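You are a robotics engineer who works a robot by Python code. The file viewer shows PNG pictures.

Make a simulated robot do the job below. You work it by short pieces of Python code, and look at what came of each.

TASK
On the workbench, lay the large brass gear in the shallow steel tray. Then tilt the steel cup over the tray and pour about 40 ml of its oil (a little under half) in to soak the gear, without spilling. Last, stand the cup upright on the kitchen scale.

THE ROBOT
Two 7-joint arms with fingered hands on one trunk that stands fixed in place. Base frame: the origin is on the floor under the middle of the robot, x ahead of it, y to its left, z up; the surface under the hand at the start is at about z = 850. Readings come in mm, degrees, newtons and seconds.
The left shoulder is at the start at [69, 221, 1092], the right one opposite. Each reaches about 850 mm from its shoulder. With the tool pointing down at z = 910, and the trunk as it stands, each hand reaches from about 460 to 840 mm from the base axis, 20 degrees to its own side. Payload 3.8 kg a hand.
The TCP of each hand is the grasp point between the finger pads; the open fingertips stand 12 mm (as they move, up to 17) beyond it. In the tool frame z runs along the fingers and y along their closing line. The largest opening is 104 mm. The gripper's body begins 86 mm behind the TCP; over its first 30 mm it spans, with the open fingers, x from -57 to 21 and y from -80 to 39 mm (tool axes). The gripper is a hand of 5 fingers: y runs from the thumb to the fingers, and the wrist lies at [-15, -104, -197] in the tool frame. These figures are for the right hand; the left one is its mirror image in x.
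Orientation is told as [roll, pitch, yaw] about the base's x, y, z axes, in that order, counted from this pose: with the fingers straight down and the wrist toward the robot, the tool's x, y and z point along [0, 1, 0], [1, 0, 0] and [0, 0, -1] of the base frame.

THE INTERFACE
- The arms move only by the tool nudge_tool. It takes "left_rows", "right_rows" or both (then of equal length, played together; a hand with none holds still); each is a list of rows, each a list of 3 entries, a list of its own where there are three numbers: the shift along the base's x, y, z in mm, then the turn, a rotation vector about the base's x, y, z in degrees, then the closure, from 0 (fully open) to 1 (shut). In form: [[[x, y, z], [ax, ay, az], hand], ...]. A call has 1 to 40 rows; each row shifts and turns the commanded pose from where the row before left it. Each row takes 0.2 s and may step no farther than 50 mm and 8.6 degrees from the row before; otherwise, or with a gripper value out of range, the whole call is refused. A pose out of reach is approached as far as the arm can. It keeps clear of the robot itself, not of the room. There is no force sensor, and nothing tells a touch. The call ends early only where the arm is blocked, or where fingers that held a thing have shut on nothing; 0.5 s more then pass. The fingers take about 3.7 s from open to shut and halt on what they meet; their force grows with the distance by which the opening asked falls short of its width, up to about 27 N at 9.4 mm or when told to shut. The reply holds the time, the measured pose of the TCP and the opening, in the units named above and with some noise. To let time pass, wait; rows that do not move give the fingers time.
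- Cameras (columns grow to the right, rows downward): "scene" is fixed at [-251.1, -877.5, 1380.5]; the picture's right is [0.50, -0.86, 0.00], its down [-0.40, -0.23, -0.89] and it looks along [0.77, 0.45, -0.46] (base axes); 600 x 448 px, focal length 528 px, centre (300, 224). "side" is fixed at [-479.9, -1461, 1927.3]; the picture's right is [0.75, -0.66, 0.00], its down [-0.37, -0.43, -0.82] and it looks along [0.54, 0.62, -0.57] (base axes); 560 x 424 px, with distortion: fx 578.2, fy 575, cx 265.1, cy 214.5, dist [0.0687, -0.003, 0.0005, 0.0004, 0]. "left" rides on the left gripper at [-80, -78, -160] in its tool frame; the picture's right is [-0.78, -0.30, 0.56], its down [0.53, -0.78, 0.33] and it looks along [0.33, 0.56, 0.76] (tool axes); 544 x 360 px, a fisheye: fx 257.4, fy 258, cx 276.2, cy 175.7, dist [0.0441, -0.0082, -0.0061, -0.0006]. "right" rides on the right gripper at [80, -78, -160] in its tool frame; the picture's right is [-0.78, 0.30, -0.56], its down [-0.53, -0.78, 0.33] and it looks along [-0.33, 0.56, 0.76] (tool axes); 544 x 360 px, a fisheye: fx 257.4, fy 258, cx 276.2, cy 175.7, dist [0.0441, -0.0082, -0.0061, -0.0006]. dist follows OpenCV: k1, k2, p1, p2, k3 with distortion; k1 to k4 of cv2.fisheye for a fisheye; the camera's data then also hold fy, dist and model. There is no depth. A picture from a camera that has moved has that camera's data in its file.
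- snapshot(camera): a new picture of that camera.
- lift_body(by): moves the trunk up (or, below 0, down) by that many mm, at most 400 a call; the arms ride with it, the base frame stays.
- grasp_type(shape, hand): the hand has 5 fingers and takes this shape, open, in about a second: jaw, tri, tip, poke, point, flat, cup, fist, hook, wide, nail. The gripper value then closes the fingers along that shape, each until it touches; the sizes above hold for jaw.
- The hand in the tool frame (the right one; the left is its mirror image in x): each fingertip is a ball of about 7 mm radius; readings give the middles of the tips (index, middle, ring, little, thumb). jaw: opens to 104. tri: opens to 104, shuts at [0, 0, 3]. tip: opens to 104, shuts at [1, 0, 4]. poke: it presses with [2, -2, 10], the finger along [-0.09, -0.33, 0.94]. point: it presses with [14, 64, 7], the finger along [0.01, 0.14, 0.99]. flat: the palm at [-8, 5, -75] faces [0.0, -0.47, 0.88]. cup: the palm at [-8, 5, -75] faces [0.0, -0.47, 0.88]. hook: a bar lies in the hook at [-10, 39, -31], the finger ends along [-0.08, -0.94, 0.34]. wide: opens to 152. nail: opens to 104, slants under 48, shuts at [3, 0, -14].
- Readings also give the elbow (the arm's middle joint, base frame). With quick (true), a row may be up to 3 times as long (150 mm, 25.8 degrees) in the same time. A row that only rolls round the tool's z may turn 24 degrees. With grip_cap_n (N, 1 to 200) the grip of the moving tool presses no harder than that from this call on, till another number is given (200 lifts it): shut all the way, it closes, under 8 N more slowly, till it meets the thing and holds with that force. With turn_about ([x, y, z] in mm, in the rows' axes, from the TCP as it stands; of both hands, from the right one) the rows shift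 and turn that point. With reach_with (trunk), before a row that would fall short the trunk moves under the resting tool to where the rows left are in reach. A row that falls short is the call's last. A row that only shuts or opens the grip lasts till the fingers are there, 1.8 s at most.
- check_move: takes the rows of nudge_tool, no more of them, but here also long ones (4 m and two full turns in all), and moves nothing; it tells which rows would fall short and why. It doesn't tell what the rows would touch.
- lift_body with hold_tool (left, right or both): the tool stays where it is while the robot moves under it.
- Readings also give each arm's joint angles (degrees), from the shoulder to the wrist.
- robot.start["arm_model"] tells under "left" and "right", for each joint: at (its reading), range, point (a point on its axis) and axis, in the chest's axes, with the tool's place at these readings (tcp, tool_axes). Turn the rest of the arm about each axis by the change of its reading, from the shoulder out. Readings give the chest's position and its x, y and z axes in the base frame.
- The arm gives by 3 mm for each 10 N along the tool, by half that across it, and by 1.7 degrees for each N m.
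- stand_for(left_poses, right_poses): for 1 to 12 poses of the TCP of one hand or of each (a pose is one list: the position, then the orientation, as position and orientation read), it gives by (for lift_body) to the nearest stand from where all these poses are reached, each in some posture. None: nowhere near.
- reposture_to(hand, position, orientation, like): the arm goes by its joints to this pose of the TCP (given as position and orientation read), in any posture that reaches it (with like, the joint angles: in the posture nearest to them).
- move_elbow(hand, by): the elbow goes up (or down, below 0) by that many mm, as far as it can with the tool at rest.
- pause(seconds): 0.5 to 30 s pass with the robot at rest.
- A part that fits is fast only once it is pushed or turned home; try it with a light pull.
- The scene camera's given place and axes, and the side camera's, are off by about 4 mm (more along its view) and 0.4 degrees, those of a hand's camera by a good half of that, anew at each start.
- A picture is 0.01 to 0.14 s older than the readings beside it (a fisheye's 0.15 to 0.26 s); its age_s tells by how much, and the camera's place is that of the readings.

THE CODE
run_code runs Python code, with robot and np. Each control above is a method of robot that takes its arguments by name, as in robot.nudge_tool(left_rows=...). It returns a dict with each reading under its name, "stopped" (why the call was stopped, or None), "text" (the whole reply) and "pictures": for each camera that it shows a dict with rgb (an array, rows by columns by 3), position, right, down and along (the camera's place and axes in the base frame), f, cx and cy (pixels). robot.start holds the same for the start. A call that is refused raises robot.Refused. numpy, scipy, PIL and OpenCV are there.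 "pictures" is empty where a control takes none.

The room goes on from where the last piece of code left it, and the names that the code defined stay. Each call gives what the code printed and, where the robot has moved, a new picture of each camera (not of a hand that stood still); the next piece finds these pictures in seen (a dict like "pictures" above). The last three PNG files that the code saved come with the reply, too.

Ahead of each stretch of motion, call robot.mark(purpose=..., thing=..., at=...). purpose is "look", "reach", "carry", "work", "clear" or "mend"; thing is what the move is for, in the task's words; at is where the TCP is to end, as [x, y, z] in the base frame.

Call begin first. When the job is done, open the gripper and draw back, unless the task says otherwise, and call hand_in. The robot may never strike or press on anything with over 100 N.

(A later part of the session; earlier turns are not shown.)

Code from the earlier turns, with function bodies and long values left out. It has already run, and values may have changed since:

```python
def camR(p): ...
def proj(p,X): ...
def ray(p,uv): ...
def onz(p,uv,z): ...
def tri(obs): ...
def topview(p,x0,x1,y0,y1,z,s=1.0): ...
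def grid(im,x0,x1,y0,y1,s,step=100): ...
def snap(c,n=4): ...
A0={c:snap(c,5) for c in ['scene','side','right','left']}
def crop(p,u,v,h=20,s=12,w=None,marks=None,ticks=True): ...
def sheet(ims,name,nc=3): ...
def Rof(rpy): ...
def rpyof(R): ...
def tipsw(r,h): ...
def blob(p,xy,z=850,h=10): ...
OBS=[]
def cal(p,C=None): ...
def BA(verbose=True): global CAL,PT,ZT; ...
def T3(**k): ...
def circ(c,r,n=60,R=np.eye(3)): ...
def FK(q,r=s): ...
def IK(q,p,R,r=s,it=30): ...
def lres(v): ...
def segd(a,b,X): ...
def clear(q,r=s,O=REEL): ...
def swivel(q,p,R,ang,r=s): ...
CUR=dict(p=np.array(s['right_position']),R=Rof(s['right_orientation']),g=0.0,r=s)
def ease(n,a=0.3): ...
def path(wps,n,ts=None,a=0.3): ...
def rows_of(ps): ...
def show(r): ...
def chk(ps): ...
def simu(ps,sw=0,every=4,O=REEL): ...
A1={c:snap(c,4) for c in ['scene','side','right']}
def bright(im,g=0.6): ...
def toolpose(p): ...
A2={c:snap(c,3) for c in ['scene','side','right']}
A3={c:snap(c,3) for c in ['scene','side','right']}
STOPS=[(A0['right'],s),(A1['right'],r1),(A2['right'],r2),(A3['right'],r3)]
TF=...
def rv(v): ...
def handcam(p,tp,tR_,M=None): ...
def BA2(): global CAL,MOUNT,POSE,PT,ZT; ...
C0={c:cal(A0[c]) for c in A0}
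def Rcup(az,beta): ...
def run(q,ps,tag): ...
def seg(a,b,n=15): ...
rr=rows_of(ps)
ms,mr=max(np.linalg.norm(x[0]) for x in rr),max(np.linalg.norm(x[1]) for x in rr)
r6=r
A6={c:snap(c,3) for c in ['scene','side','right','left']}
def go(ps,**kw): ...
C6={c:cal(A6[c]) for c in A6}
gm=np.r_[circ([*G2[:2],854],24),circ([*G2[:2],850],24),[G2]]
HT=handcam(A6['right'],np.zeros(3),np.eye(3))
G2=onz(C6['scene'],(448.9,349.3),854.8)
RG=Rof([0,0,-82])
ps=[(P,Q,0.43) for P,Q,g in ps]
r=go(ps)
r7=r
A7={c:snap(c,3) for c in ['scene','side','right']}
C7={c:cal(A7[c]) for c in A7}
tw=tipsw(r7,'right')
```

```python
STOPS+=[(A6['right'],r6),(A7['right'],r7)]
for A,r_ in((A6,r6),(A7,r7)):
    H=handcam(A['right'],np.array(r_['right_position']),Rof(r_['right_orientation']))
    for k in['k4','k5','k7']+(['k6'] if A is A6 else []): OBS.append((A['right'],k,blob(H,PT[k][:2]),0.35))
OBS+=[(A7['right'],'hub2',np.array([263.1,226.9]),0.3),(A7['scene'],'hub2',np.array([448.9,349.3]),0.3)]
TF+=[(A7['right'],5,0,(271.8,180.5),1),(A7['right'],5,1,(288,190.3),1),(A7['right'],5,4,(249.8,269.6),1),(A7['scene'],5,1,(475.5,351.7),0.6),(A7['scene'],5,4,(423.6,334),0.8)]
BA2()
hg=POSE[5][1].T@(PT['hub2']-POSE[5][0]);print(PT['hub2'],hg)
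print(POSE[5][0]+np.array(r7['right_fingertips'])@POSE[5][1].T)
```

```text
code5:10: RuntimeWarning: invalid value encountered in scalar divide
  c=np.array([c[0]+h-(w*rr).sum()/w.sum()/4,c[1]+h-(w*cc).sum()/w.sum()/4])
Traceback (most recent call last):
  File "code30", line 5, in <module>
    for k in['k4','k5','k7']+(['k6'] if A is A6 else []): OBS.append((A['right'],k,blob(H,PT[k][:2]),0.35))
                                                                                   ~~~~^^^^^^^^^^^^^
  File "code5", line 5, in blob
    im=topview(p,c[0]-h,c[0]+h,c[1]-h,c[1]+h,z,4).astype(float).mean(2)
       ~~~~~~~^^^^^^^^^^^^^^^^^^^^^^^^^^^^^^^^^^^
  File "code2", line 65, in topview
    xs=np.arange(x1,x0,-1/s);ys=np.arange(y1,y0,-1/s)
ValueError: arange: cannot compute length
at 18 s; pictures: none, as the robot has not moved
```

```python
print([(o[1],o[2],o[0] is A6['right']) for o in OBS[-7:]])
OBS=[o for o in OBS if o[0] is not A6['right'] and o[0] is not A7['right']]
STOPS=STOPS[:4]+[(A7['right'],r7)]
H=handcam(A7['right'],np.array(r7['right_position']),Rof(r7['right_orientation']))
for k,uv in dict(k4=(37,171),k5=(62,42),k7=(70,348)).items():
    b=blob(H,onz(H,uv,850)[:2]);print(k,b,proj(H,PT[k]));OBS.append((A7['right'],k,b,0.35))
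OBS+=[(A7['right'],'hub2',np.array([263.1,226.9]),0.3),(A7['scene'],'hub2',np.array([448.9,349.3]),0.3)]
TF+=[(A7['right'],4,0,(271.8,180.5),1),(A7['right'],4,1,(288,190.3),1),(A7['right'],4,4,(249.8,269.6),1),(A7['scene'],4,1,(475.5,351.7),0.6),(A7['scene'],4,4,(423.6,334),0.8)]
BA2()
hg=POSE[4][1].T@(PT['hub2']-POSE[4][0]);print(PT['hub2'],hg)
print(POSE[4][0]+np.array(r7['right_fingertips'])@POSE[4][1].T)
```

```text
[('k13', array([233.23,   8.09]), False), ('k4', array([121.83, 132.96]), True), ('k5', array([132.29,  31.58]), True), ('k7', array([146.91, 284.73]), True), ('k6', array([ 90.1 , 310.84]), True), ('k4', array([ 36.47, 171.07]), False), ('k5', array([61.75, 42.37]), False)]
k4 [ 36.47 171.07] [[ 33.66 172.23]]
k5 [61.75 42.37] [[59.1  42.49]]
Traceback (most recent call last):
  File "code31", line 7, in <module>
    b=blob(H,onz(H,uv,850)[:2]);print(k,b,proj(H,PT[k]));OBS.append((A7['right'],k,b,0.35))
  File "code5", line 5, in blob
    im=topview(p,c[0]-h,c[0]+h,c[1]-h,c[1]+h,z,4).astype(float).mean(2)
       ~~~~~~~^^^^^^^^^^^^^^^^^^^^^^^^^^^^^^^^^^^
  File "code2", line 65, in topview
    xs=np.arange(x1,x0,-1/s);ys=np.arange(y1,y0,-1/s)
ValueError: arange: cannot compute length
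at 18 s; pictures: none, as the robot has not moved
```

```python
OBS.append((A7['right'],'k7',np.array([69.5,348.]),0.8))
OBS+=[(A7['right'],'hub2',np.array([263.1,226.9]),0.3),(A7['scene'],'hub2',np.array([448.9,349.3]),0.3)]
TF+=[(A7['right'],4,0,(271.8,180.5),1),(A7['right'],4,1,(288,190.3),1),(A7['right'],4,4,(249.8,269.6),1),(A7['scene'],4,1,(475.5,351.7),0.6),(A7['scene'],4,4,(423.6,334),0.8)]
BA2()
hg=POSE[4][1].T@(PT['hub2']-POSE[4][0]);print(PT['hub2'],hg)
print(POSE[4][0]+np.array(r7['right_fingertips'])@POSE[4][1].T)
```

```text
cost 23.63255445088394 132 ZT 850.3489143599138 0.5851657808745157 mount [  80.38  -78.07 -159.61] [  78.42  -77.43 -158.71]
{'scene': array([-2.91, -2.64,  4.4 ,  0.09,  0.35,  0.41]), 'side': array([ 0.04,  1.43,  0.21, -0.27, -0.09, -0.01]), 'right': array([ 1.21,  0.85,  1.69,  0.02, -0.12,  0.24]), 'left': array([-0.55,  1.71, -1.86, -0.01,  0.06,  0.07])}
[ 345.71 -501.73 1188.88] [-0.13  0.01 -0.18] [345.4, -502.1, 1189.8] [-0.1, 0.0, -0.1]
[ 404.33 -734.65  914.05] [  0.12   0.15 -90.32] [404.9, -734.7, 914.2] [0.2, 0.2, -90.2]
[ 323.22 -796.43  868.2 ] [   0.33    0.1  -121.77] [323.2, -795.8, 868.2] [0.4, 0.1, -122.0]
[ 321.2  -798.06  852.36] [   0.4     0.07 -122.07] [321.9, -798.6, 851.8] [0.4, 0.1, -122.0]
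[ 388.19 -753.34  871.76] [  0.1    0.26 -82.13] [387.8, -754.2, 871.5] [0.0, 0.2, -82.3]
[ 384.05 -755.28  855.45] [-4.39  1.42 16.29]
[[ 402.56 -787.88  867.31]
 [ 384.74 -790.45  868.18]
 [ 362.66 -750.46  926.44]
 [ 352.17 -749.82  933.54]
 [ 382.64 -715.33  868.53]]
at 18 s; pictures: none, as the robot has not moved
```

```python
d=POSE[4][1]@np.array([-4.4,1.3,0]);d[2]=-12.2
p=CUR['p'].copy()
r=go([(p+d*[0.6,0.6,0.3],CUR['R'],0.43),(p+d*[1,1,0.75],CUR['R'],0.43),(p+d,CUR['R'],0.43)])
r=go([(CUR['p'],CUR['R'],1.0)],grip_cap_n=10);r8=r
A8={c:snap(c,3) for c in ['scene','right']};C8={c:cal(A8[c]) for c in A8}
HT=handcam(A8['right'],np.zeros(3),np.eye(3))
tw=tipsw(r8,'right');print(tw[[0,1,4]])
sheet([bright(crop(A8['right'],268,228,60,8,50,proj(HT,r8['right_fingertips']))),bright(crop(C8['scene'],450,345,35,11,42,proj(C8['scene'],tw)))],'a.png',2)
```

```text
t 18.7 stopped None
  right_position [382.5, -755.4, 861.2]
  right_orientation [0.0, -0.2, -82.3]
  right_width 59.7
  right_fingertips [[9.5, 36.2, 4.3], [-8.5, 36.3, 3.4], [-24.8, -6.6, -54.7], [-35.1, -8.7, -61.8], [-0.3, -38.4, 3.4]]
  right_joint angles [27.8, 46.6, 39.5, 77.8, 2.0, -90.0, 33.9]
  right_elbow [141.4, -447.2, 919.6]
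  chest position [29.1, -0.0, 1099.3]
  cmd [ 381.57 -756.94  859.8 ] [  0.   0. -82.]
  + right joints allow a turn about the tool's z of [70.0, -90.0]
t 20.5 stopped None
  right_position [382.6, -755.1, 861.5]
  right_orientation [0.1, -0.1, -82.3]
  right_width 37.1
  right_fingertips [[9.2, 22.7, 3.7], [-9.1, 22.9, 3.4], [-25.2, -6.2, -59.1], [-35.9, -8.5, -64.8], [0.7, -31.4, 2.8]]
  right_joint angles [27.9, 46.6, 39.5, 77.8, 2.1, -90.1, 33.9]
  right_elbow [141.4, -447.2, 919.6]
  chest position [29.1, 0.1, 1099.3]
  cmd [ 381.57 -756.94  859.8 ] [  0.   0. -82.]
  + right joints allow a turn about the tool's z of [70.0, -90.0]
[[ 394.77 -776.37  857.86]
 [ 376.66 -779.02  858.12]
 [ 379.09 -723.89  858.65]]
at 21 s; pictures: scene, right, side, a.png
```

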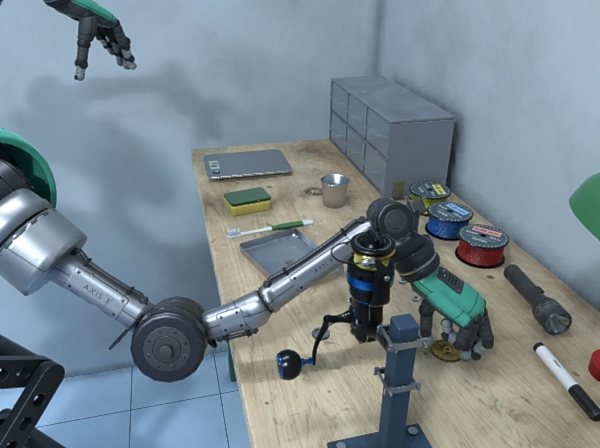

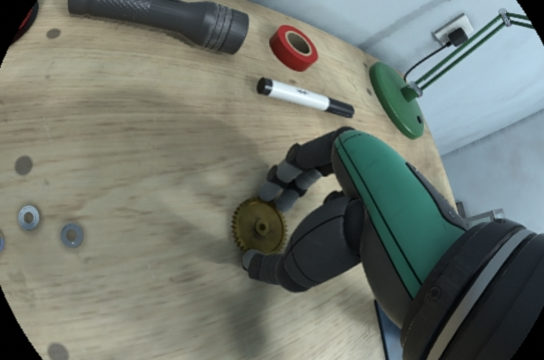

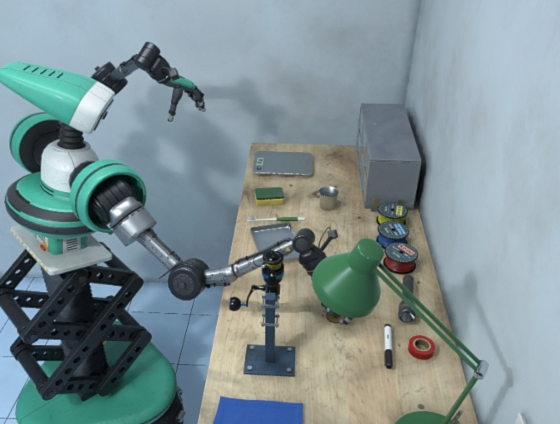

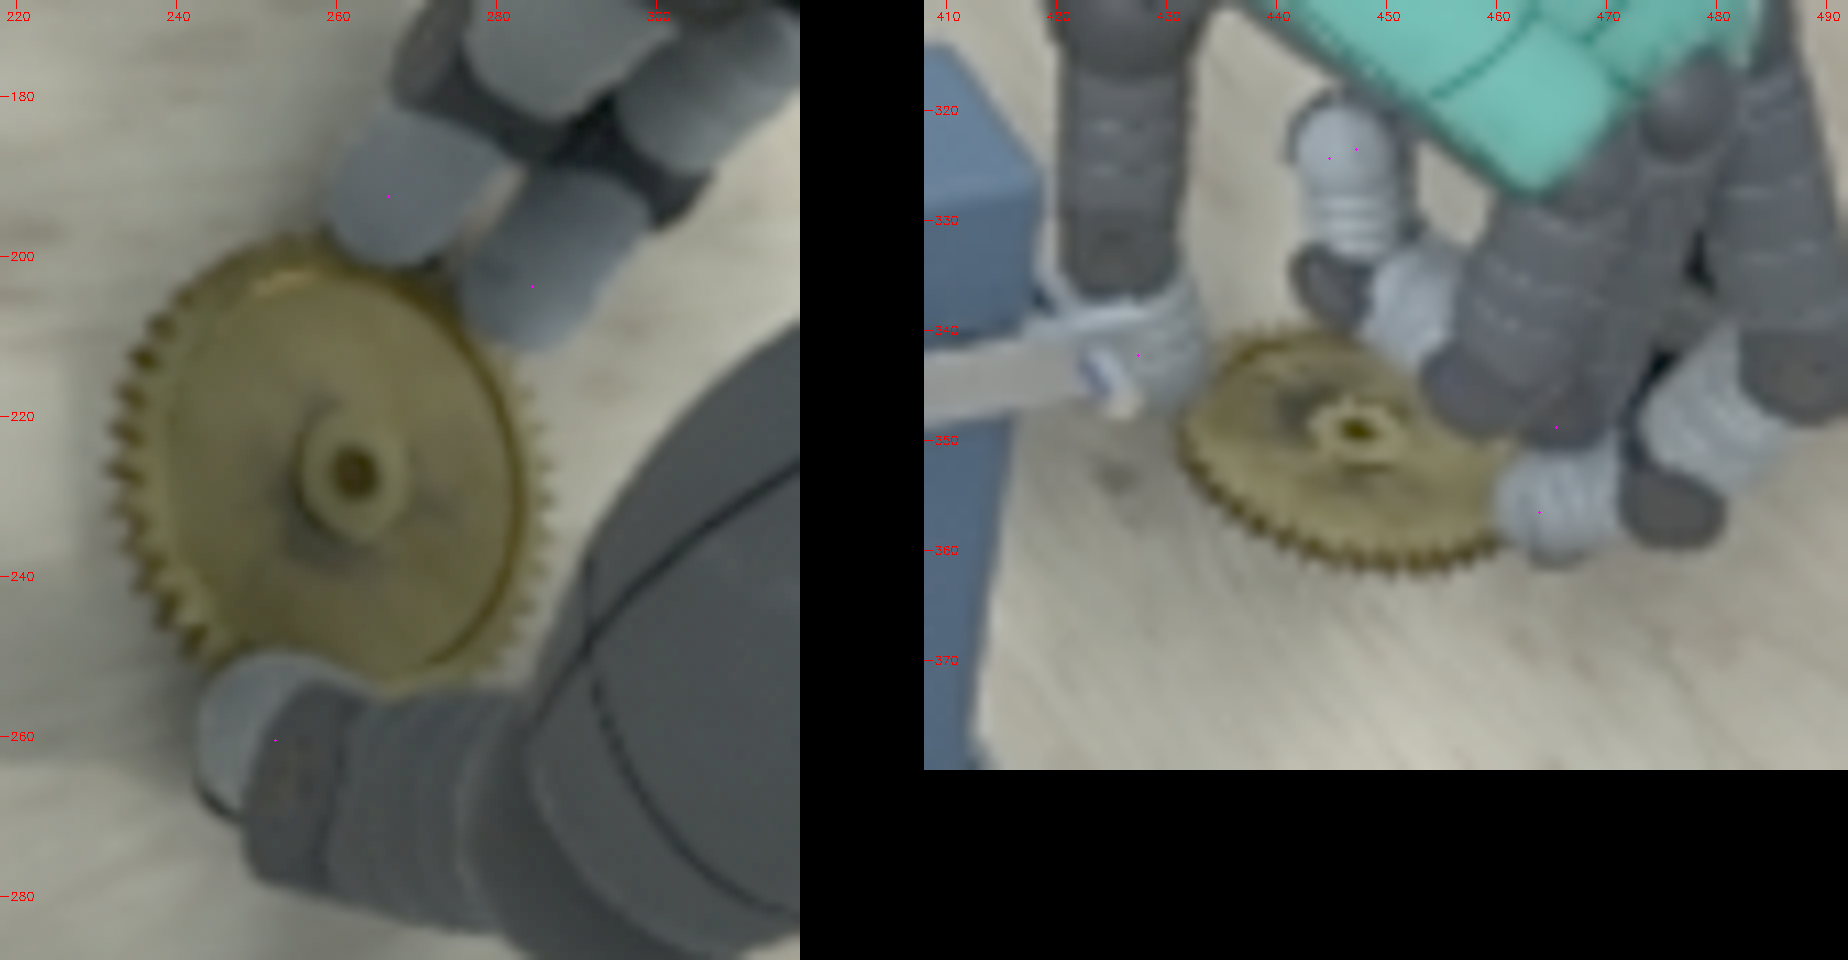

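```python
robot.mark(purpose='carry',thing='large brass gear',at=[469,-436,863])
p=CUR['p'].copy()
ps=[(p+[0,0,3],CUR['R'],1),(p+[0,1,8],CUR['R'],1),(p+[3,6,11],Rof([0,0,-81.5]),1),(p+[9,17,12],Rof([0,0,-80]),1),(p+[15,28,12],Rof([0,0,-78.5]),1),(p+[18,33,12],Rof([0,0,-78]),1)]
r=go(ps);r9=r
A9={c:snap(c,3) for c in ['scene','right']};C9={c:cal(A9[c]) for c in A9}
sheet([bright(crop(A9['right'],268,228,60,8,50,np.r_[proj(HT,r9['right_fingertips']),[[262.4,227.2]]])),bright(crop(C9['scene'],435,325,35,11,42))],'a.png',2)
```

```text
t 22.2 stopped stopped in row 6 (right hand): the held thing left the tool; the commanded pose is now the measured one
  right_position [399.8, -722.0, 871.3]
  right_orientation [0.1, -0.1, -78.0]
  right_width 16.0
  right_fingertips [[8.6, 14.8, 4.2], [-8.8, 12.8, 4.3], [-25.1, -7.3, -56.2], [-36.5, -8.0, -62.1], [-0.1, -17.2, 3.1]]
  right_joint angles [27.4, 44.4, 37.8, 84.5, 3.0, -93.7, 32.9]
  right_elbow [144.2, -436.3, 909.2]
  chest position [29.3, -0.5, 1099.3]
  cmd [ 399.8 -722.   871.3] [  0.1  -0.1 -78. ]
  + right joints allow a turn about the tool's z of [80.0, -100.0]
  + stopped in row 6 (right hand) the held thing left the tool; the commanded pose is now the measured one
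at 22 s; pictures: scene, right, side, a.png
```

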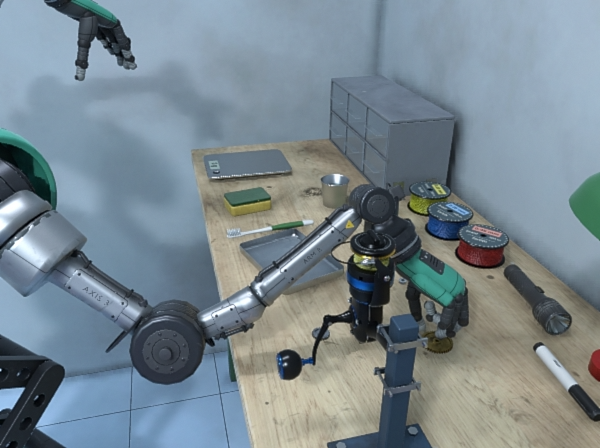

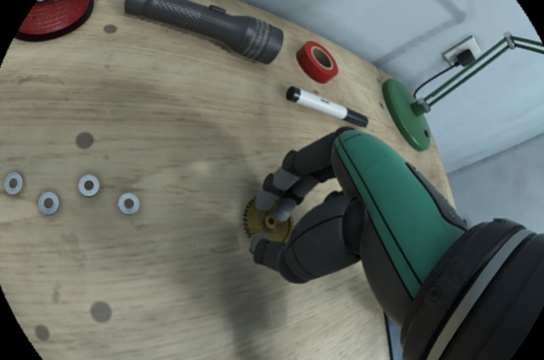

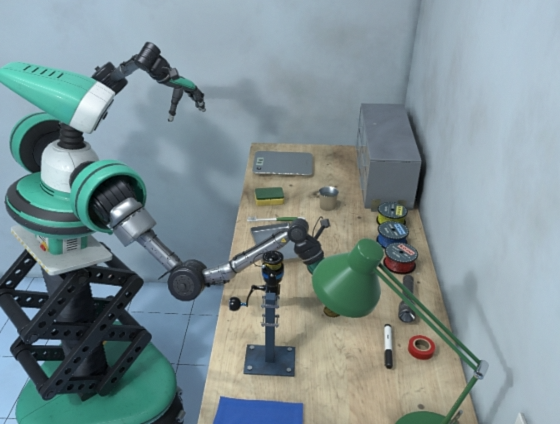

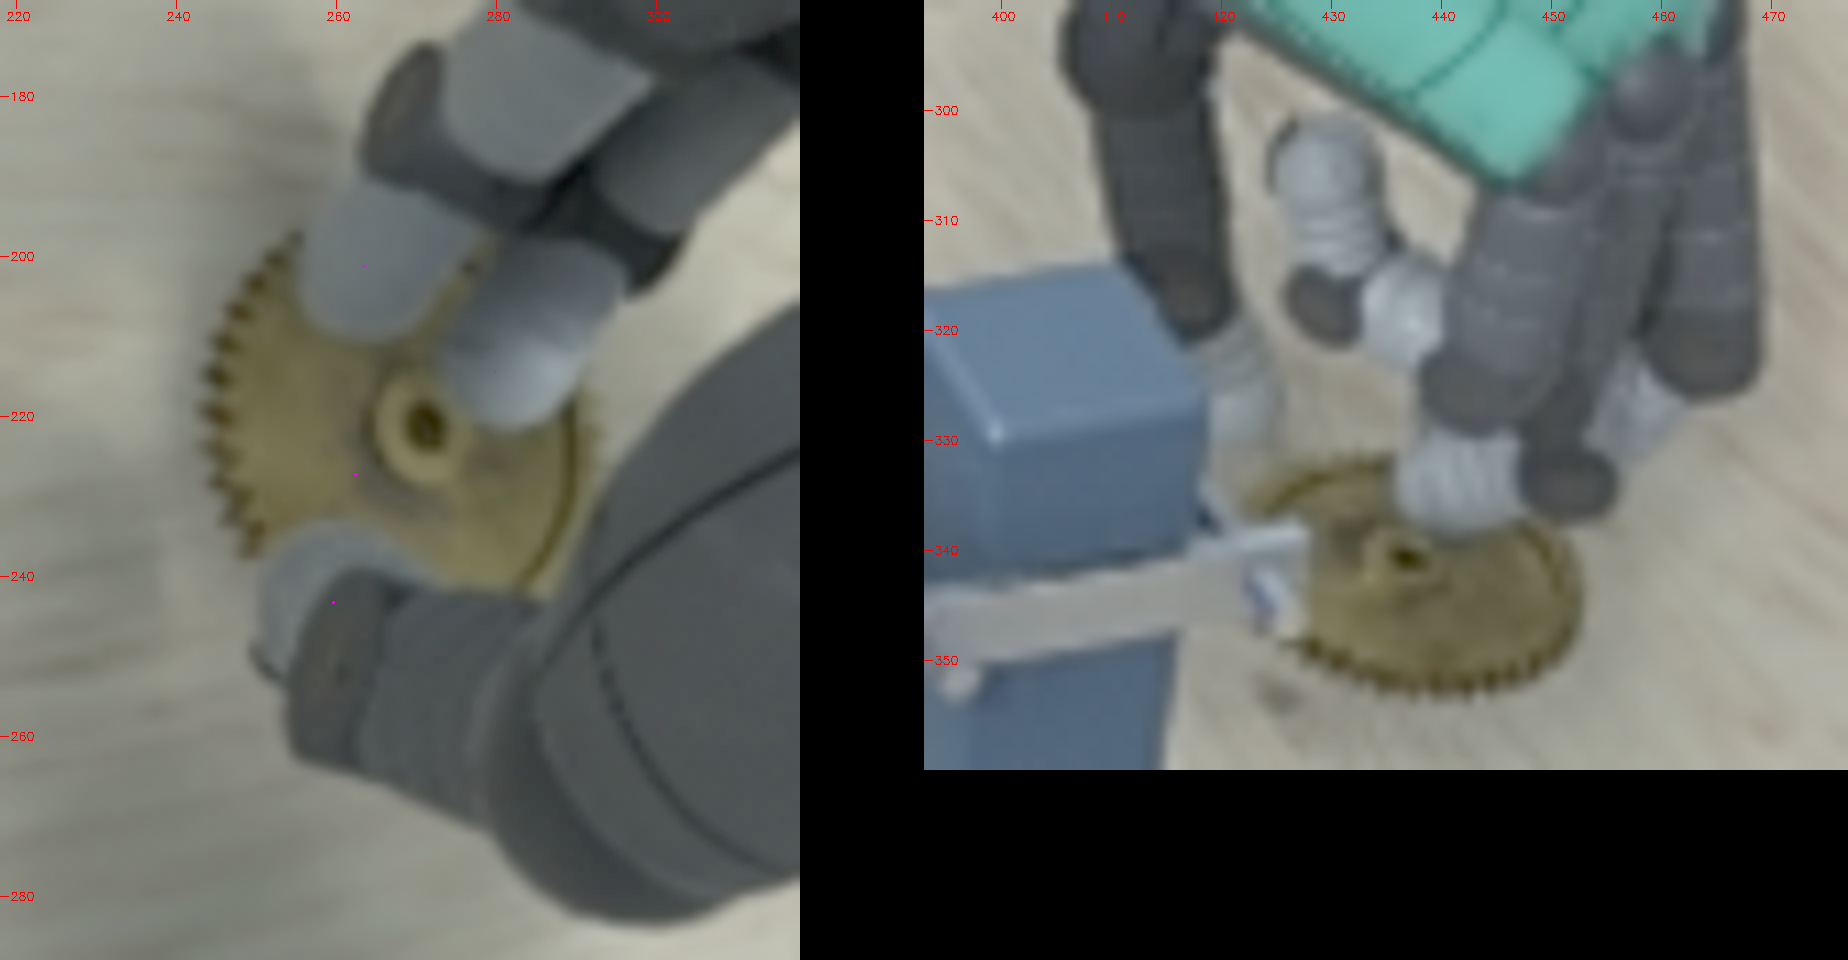

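```python
def enh(im):
    a=im.astype(float);lo,hi=np.percentile(a,1),np.percentile(a,99.5);return (255*np.clip((a-lo)/(hi-lo),0,1)**0.7).astype('u1')
sheet([enh(crop(A6['scene'],399,299,14,18,14)),enh(crop(A2['scene'],490,392,14,18,14)),enh(crop(A3['scene'],487,399,14,18,14)),
enh(crop(A6['right'],284,194,14,18,14)),enh(crop(A6['right'],267,245,14,18,14)),enh(crop(A1['scene'],421,294,14,18,14)),
enh(crop(A0['scene'],262,117,14,18,14)),enh(crop(A0['scene'],80,73,14,18,14)),enh(crop(A0['scene'],130,62,14,18,14))],'a.png',3)
G3=onz(C9['scene'],(436.9,340.6),855.4);print(G3)
print(onz(handcam(A9['right'],CUR['p'],CUR['R']),(271.3,221.3),855.4))
H=handcam(A9['right'],CUR['p'],CUR['R'])
print([onz(H,uv,855) for uv in[(128,203),(89,185),(48,203),(13,183)]],onz(C0['right'],(200,282),854))
```

```text
[ 394.   -733.96  855.4 ]
[ 392.54 -733.16  855.4 ]
[array([ 483.21, -667.5 ,  855.  ]), array([ 510.25, -657.07,  855.  ]), array([ 521.05, -628.85,  855.  ]), array([ 548.71, -618.38,  855.  ])] [ 320.4  -573.22  854.  ]
at 22 s; pictures: a.png
```

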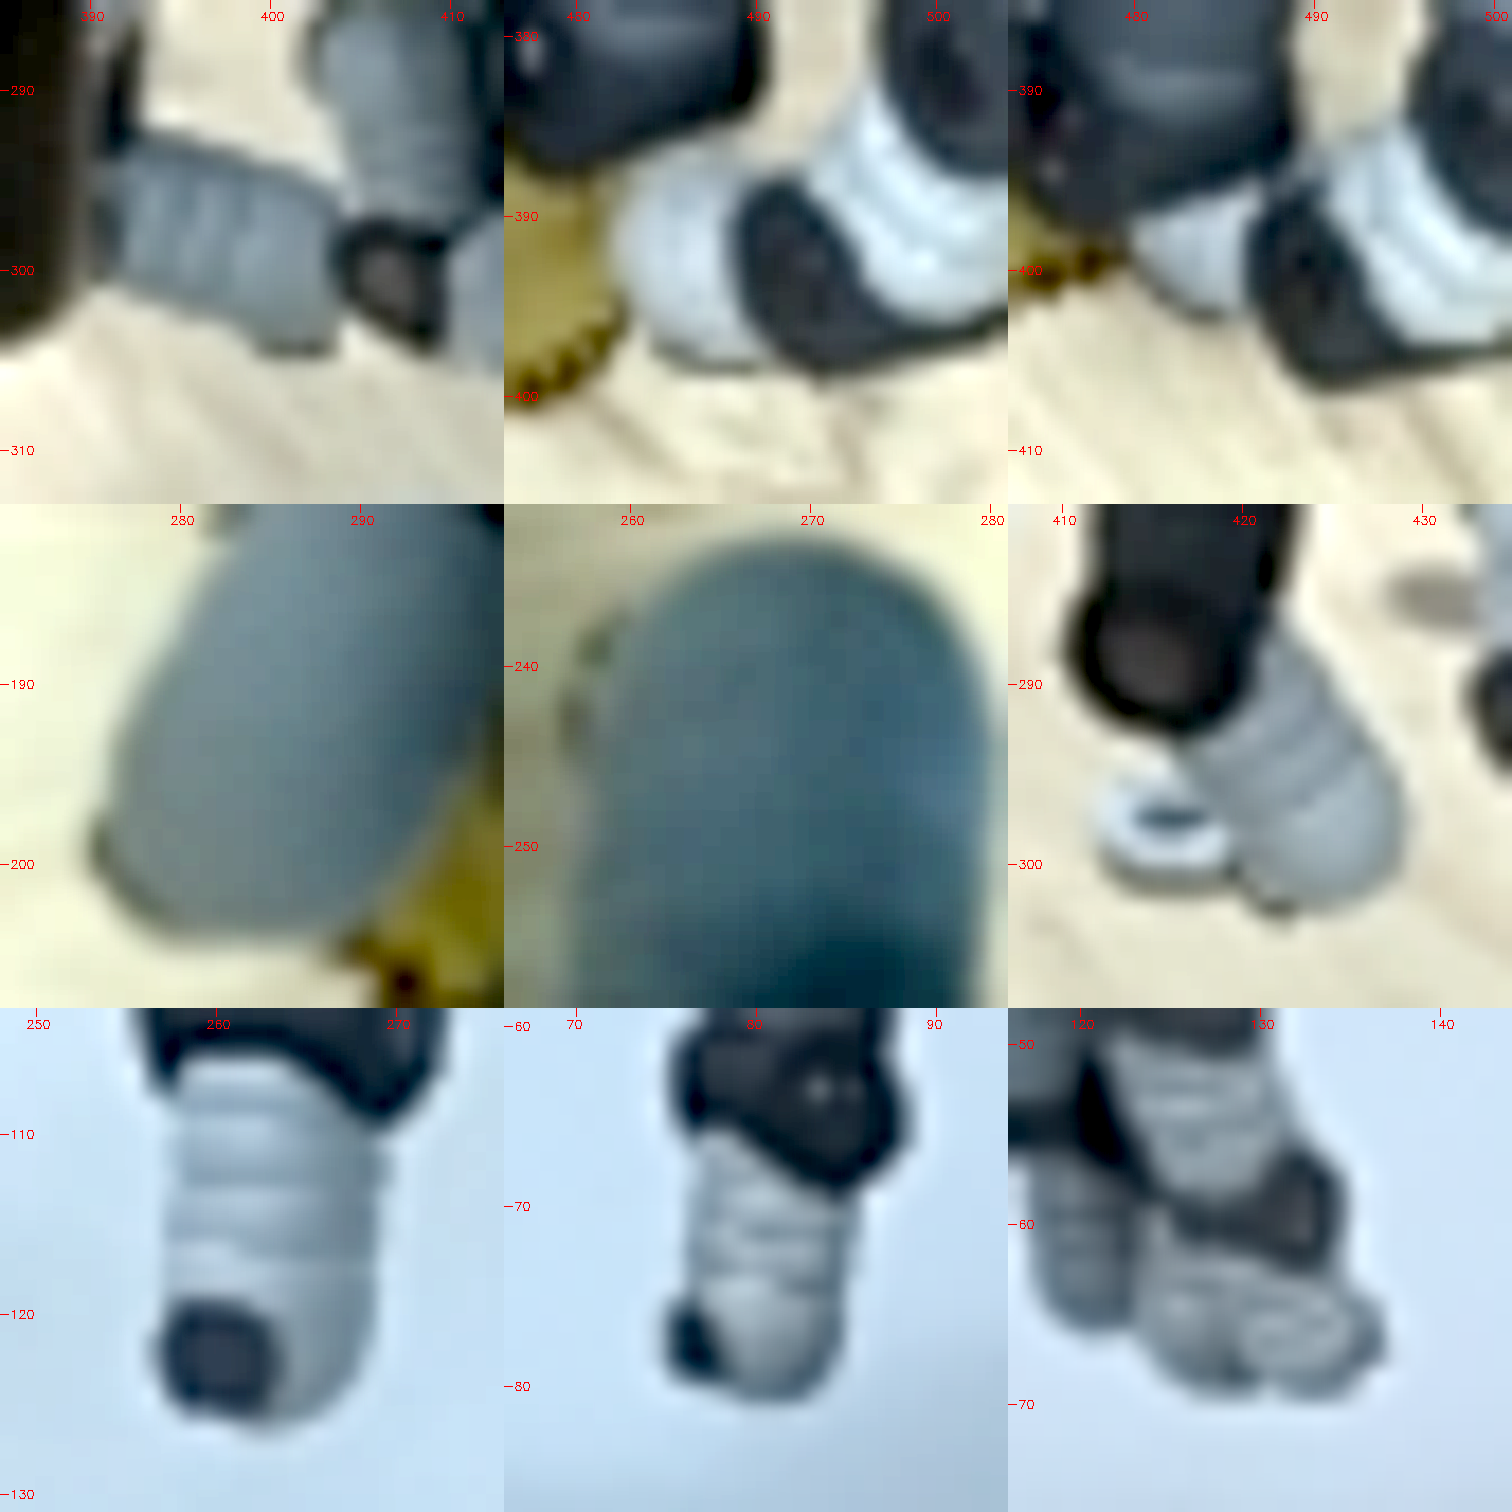

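```python
robot.mark(purpose='mend',thing='large brass gear',at=[392,-734,842])
r=robot.grasp_type(shape='nail',hand='right');CUR.update(g=0.0,r=r)
RG=Rof([0,0,-78])
ps=path([([393.5,-732,866],RG,0.54),([392.3,-734,854],RG,0.54)],13,ts=[0,0.68,1],a=0.15)
ps=[(P,Q,0.54) for P,Q,g in ps]
r=go(ps);r10=r
A10={c:snap(c,3) for c in ['scene','right']};C10={c:cal(A10[c]) for c in A10}
tw=tipsw(r10,'right');print(tw[[0,4]])
sheet([bright(crop(A10['right'],272,228,60,8,50,proj(HT,r10['right_fingertips']))),bright(crop(C10['scene'],440,335,35,11,42,proj(C10['scene'],tw)))],'a.png',2)
```

```text
t 27.3 stopped None
  right_position [394.7, -733.6, 855.4]
  right_orientation [0.1, -0.1, -78.0]
  right_width 47.3
  right_fingertips [[1.0, 31.0, -14.4], [-8.6, -2.9, -46.6], [-24.7, -7.4, -54.8], [-36.3, -7.8, -61.3], [1.4, -31.1, -15.3]]
  right_joint angles [26.0, 43.9, 39.5, 82.3, 3.2, -90.5, 32.0]
  right_elbow [141.5, -437.2, 906.8]
  chest position [29.3, -0.5, 1099.2]
  cmd [ 392.3 -734.   854. ] [  0.   0. -78.]
  + right joints allow a turn about the tool's z of [80.0, -100.0]
[[ 402.09 -763.7   869.86]
 [ 389.57 -702.87  870.65]]
at 27 s; pictures: scene, right, side, a.png
```

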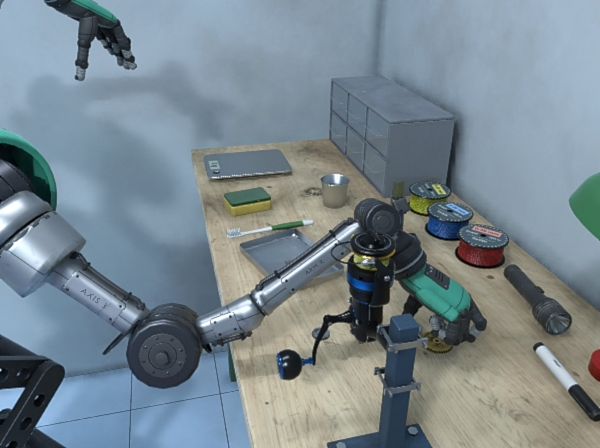

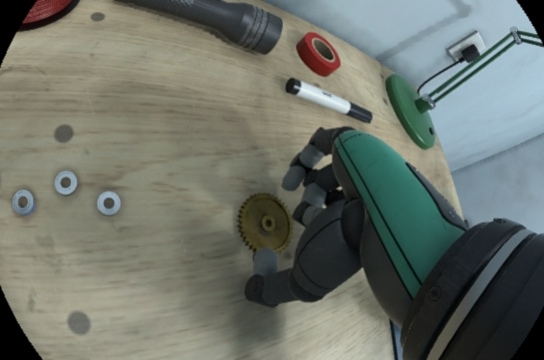

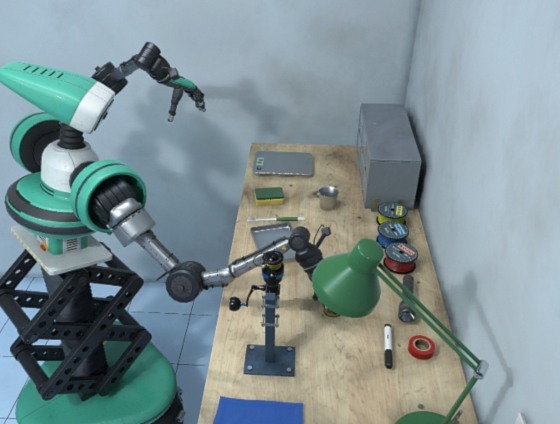

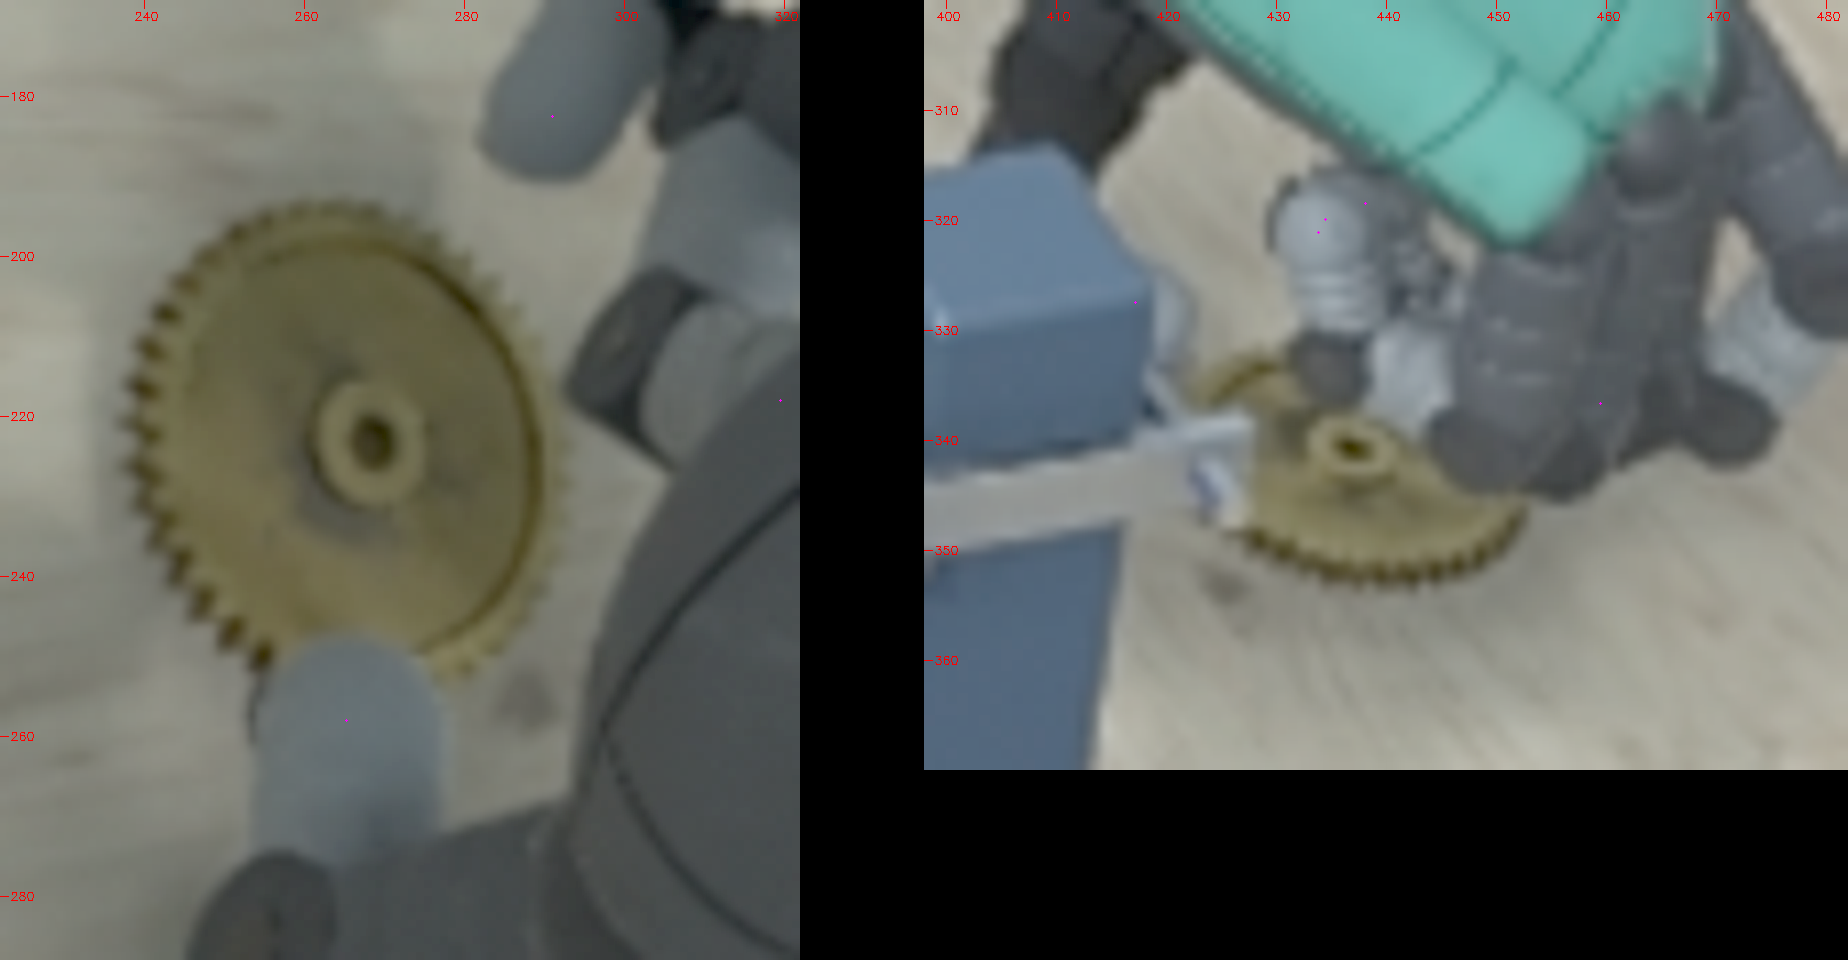

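```python
STOPS+=[(A10['right'],r10)]
H=handcam(A10['right'],np.array(r10['right_position']),Rof(r10['right_orientation']))
for k,uv in dict(k4=(64,133),k5=(98,17),k7=(79,322)).items():
    b=blob(H,onz(H,uv,850)[:2]);print(k,b,proj(H,PT[k]));OBS.append((A10['right'],k,b,0.35))
OBS+=[(A10['right'],'hub3',np.array([268.7,223.6]),0.3),(A10['scene'],'hub3',np.array([436.9,340.6]),0.3)]
TF+=[(A10['right'],5,0,(291.3,182.3),1),(A10['right'],5,4,(265.6,258),1)]
BA2()
hg=POSE[5][1].T@(PT['hub3']-POSE[5][0]);print(PT['hub3'],hg)
print(POSE[5][0]+np.array(r10['right_fingertips'])[[0,4]]@POSE[5][1].T)
```

```text
k4 [ 63.91 133.55] [[ 66.22 132.16]]
k5 [97.82 16.85] [[100.15  16.51]]
k7 [ 79.   323.19] [[ 80.02 321.62]]
cost 25.54697156914352 143 ZT 850.203734354609 0.563778186194369 mount [  80.26  -78.   -159.75] [  78.49  -77.34 -158.62]
{'scene': array([-2.93, -2.58,  4.58,  0.09,  0.35,  0.41]), 'side': array([ 0.11,  1.44,  0.46, -0.27, -0.08, -0.  ]), 'right': array([ 0.93,  0.81,  1.82,  0.04, -0.12,  0.22]), 'left': array([-0.54,  1.7 , -1.74,  0.01,  0.07,  0.07])}
[ 345.69 -501.59 1188.77] [-0.1  -0.01 -0.14] [345.4, -502.1, 1189.8] [-0.1, 0.0, -0.1]
[ 404.42 -734.47  914.  ] [  0.14   0.15 -90.28] [404.9, -734.7, 914.2] [0.2, 0.2, -90.2]
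[ 323.32 -796.28  868.11] [   0.35    0.1  -121.75] [323.2, -795.8, 868.2] [0.4, 0.1, -122.0]
[ 321.31 -797.9   852.28] [   0.4     0.08 -122.05] [321.9, -798.6, 851.8] [0.4, 0.1, -122.0]
[ 388.3  -753.14  871.68] [  0.12   0.26 -82.09] [387.8, -754.2, 871.5] [0.0, 0.2, -82.3]
[ 394.31 -734.55  855.82] [  0.01  -0.07 -78.16] [394.7, -733.6, 855.4] [0.1, -0.1, -78.0]
[ 393.83 -733.64  855.31] [-0.28 -0.99  0.5 ]
[[ 401.64 -764.67  870.26]
 [ 389.29 -703.8   871.08]]
at 27 s; pictures: none, as the robot has not moved
```

```python
d=POSE[5][1]@np.array([-1.4,-1.0,0]);d[2]=-15.3
p=CUR['p'].copy()
r=go([(p+d*[0.6,0.6,0.3],CUR['R'],0.54),(p+d*[1,1,0.75],CUR['R'],0.54),(p+d,CUR['R'],0.54)])
r=go([(CUR['p'],CUR['R'],1.0)],grip_cap_n=4);r11=r
A11={c:snap(c,3) for c in ['scene','right']};C11={c:cal(A11[c]) for c in A11}
tw=tipsw(r11,'right');print(tw[[0,4]])
sheet([bright(crop(A11['right'],272,222,55,8,50,proj(HT,r11['right_fingertips']))),bright(crop(C11['scene'],440,338,35,11,42,proj(C11['scene'],tw)))],'a.png',2)
```

```text
t 28.3 stopped None
  right_position [392.2, -732.9, 843.8]
  right_orientation [0.2, -0.2, -78.0]
  right_width 46.7
  right_fingertips [[1.0, 31.0, -14.4], [-8.6, -2.9, -46.6], [-24.7, -7.4, -54.8], [-36.3, -7.8, -61.3], [1.4, -31.1, -15.3]]
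  right_joint angles [24.8, 42.7, 40.1, 82.6, 2.8, -89.1, 32.3]
  right_elbow [138.3, -432.6, 900.1]
  chest position [29.9, 0.1, 1099.3]
  cmd [ 390.72 -733.31  838.7 ] [  0.   0. -78.]
  + right joints allow a turn about the tool's z of [80.0, -100.0]
t 29.4 stopped None
  right_position [391.4, -732.7, 844.2]
  right_orientation [0.1, -0.3, -78.1]
  right_width 43.3
  right_fingertips [[0.9, 28.9, -14.9], [-9.0, -3.0, -51.9], [-25.1, -7.2, -59.5], [-36.4, -6.5, -64.8], [0.8, -29.2, -14.7]]
  right_joint angles [24.7, 42.6, 40.1, 82.6, 2.8, -89.0, 32.4]
  right_elbow [134.6, -428.9, 898.6]
  chest position [29.8, 0.0, 1099.2]
  cmd [ 390.72 -733.31  838.7 ] [  0.   0. -78.]
  + right joints allow a turn about the tool's z of [80.0, -100.0]
[[ 398.2  -760.72  859.25]
 [ 386.12 -703.89  858.75]]
at 29 s; pictures: scene, right, side, a.png
```

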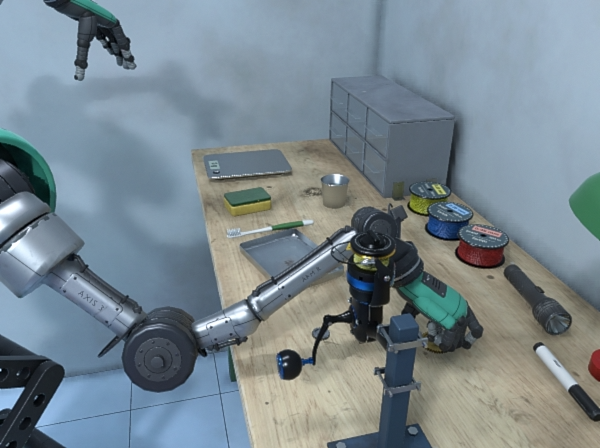

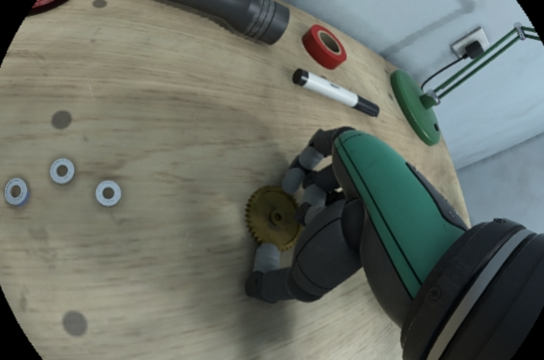

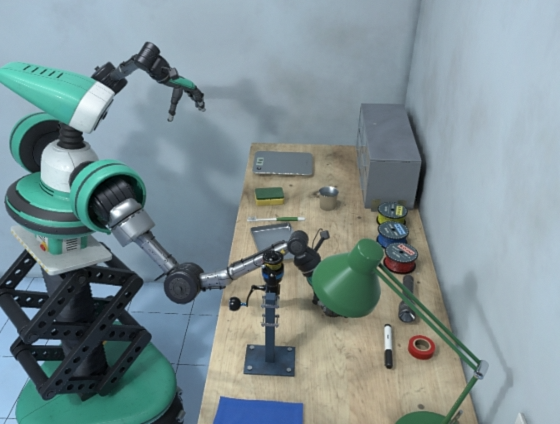

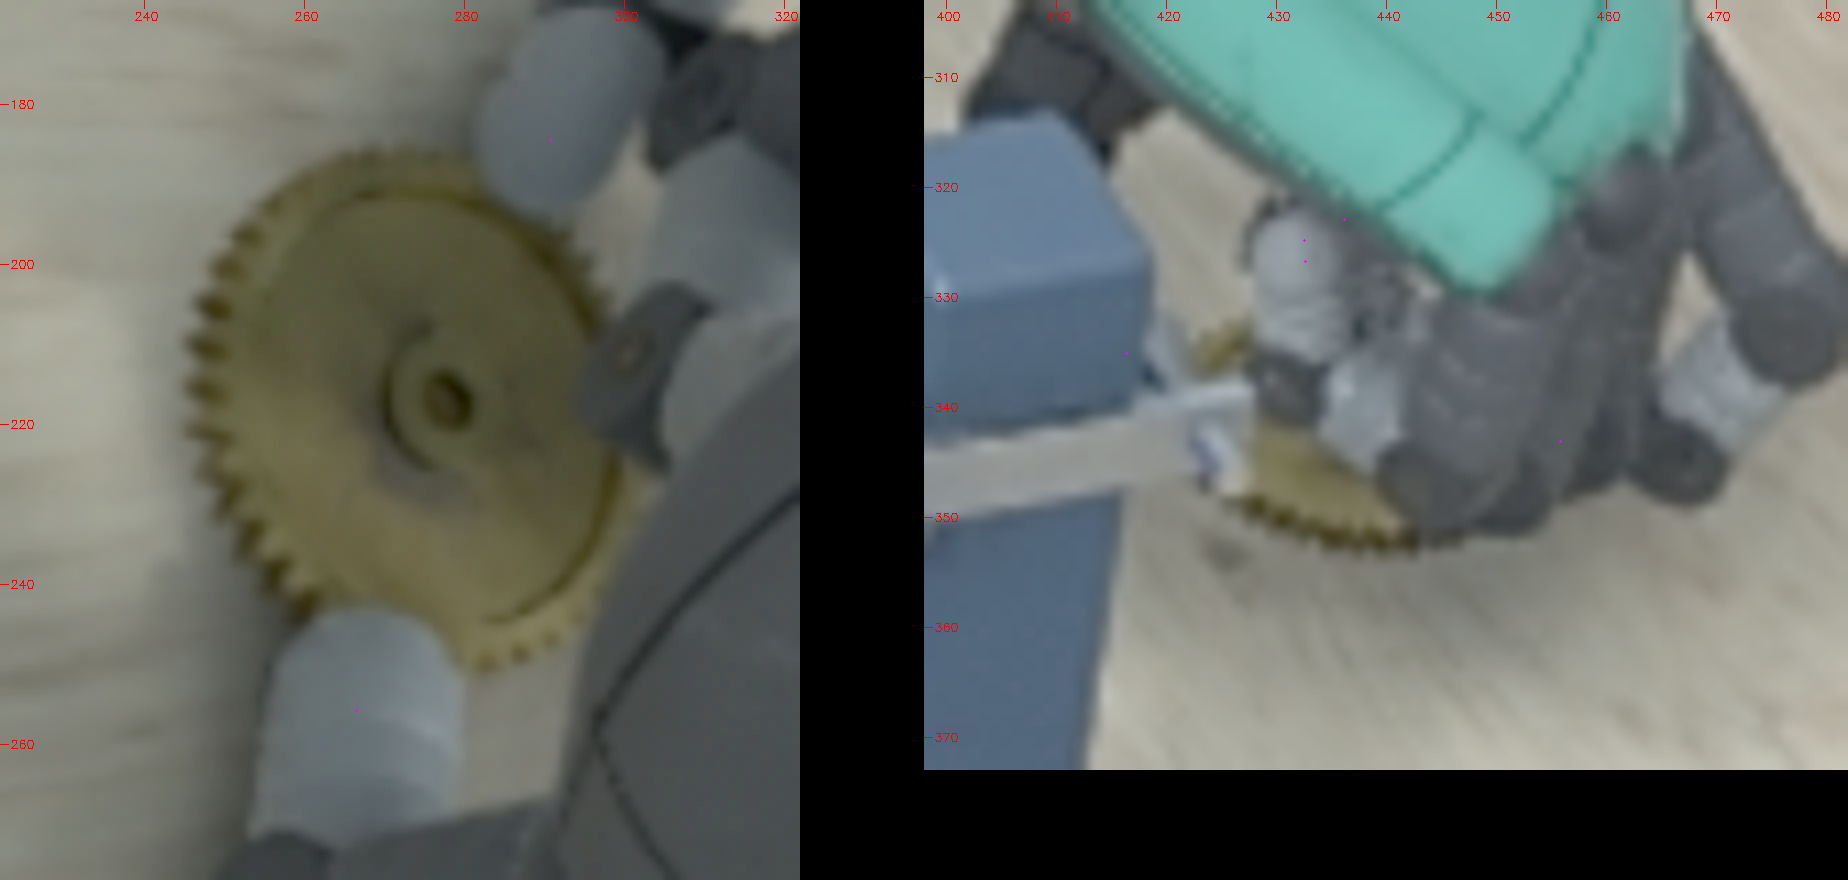

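```python
HT=handcam(A8['right'],np.zeros(3),np.eye(3));print(onz(HT,(278,217.3),-10.7),onz(HT,(275.6,218.2),-10.7))
robot.mark(purpose='carry',thing='large brass gear',at=[469,-440,846])
p=CUR['p'].copy();R_=CUR['R']
pre=[(p+[0,0,3.5],R_,1),(p+[0,0,7],R_,1)]
sv=dict(CUR);CUR.update(p=pre[-1][0])
ps=path([([406,-580,p[2]+7.5],Rof([0,0,-63]),1)],11,a=0.4);CUR.update(sv)
r=go(pre+ps,grip_cap_n=3);r12=r
A12={c:snap(c,3) for c in ['scene','right']};C12={c:cal(A12[c]) for c in A12}
uv=proj(C12['scene'],r['right_position'])[0]
sheet([bright(crop(A12['right'],272,222,55,8,50,np.r_[proj(HT,r12['right_fingertips']),[[278,217.3]]])),bright(crop(C12['scene'],uv[0],uv[1]-10,35,11,42))],'a.png',2)
```

```text
[ -0.02   1.65 -10.7 ] [  1.56   0.02 -10.7 ]
t 32.5 stopped None
  right_position [408.4, -580.7, 848.1]
  right_orientation [-0.2, -0.1, -63.1]
  right_width 41.3
  right_fingertips [[1.0, 28.0, -14.3], [-9.0, -3.1, -53.0], [-25.4, -5.7, -61.1], [-36.4, -7.0, -66.6], [0.6, -28.0, -14.5]]
  right_joint angles [14.8, 30.5, 36.4, 113.1, 5.4, -100.5, 30.9]
  right_elbow [103.9, -385.7, 850.5]
  chest position [28.8, 0.4, 1100.2]
  cmd [ 406.  -580.   846.2] [  0.   0. -63.]
  + right joints allow a turn about the tool's z of [170.0, -150.0]
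at 32 s; pictures: scene, right, side, a.png
```

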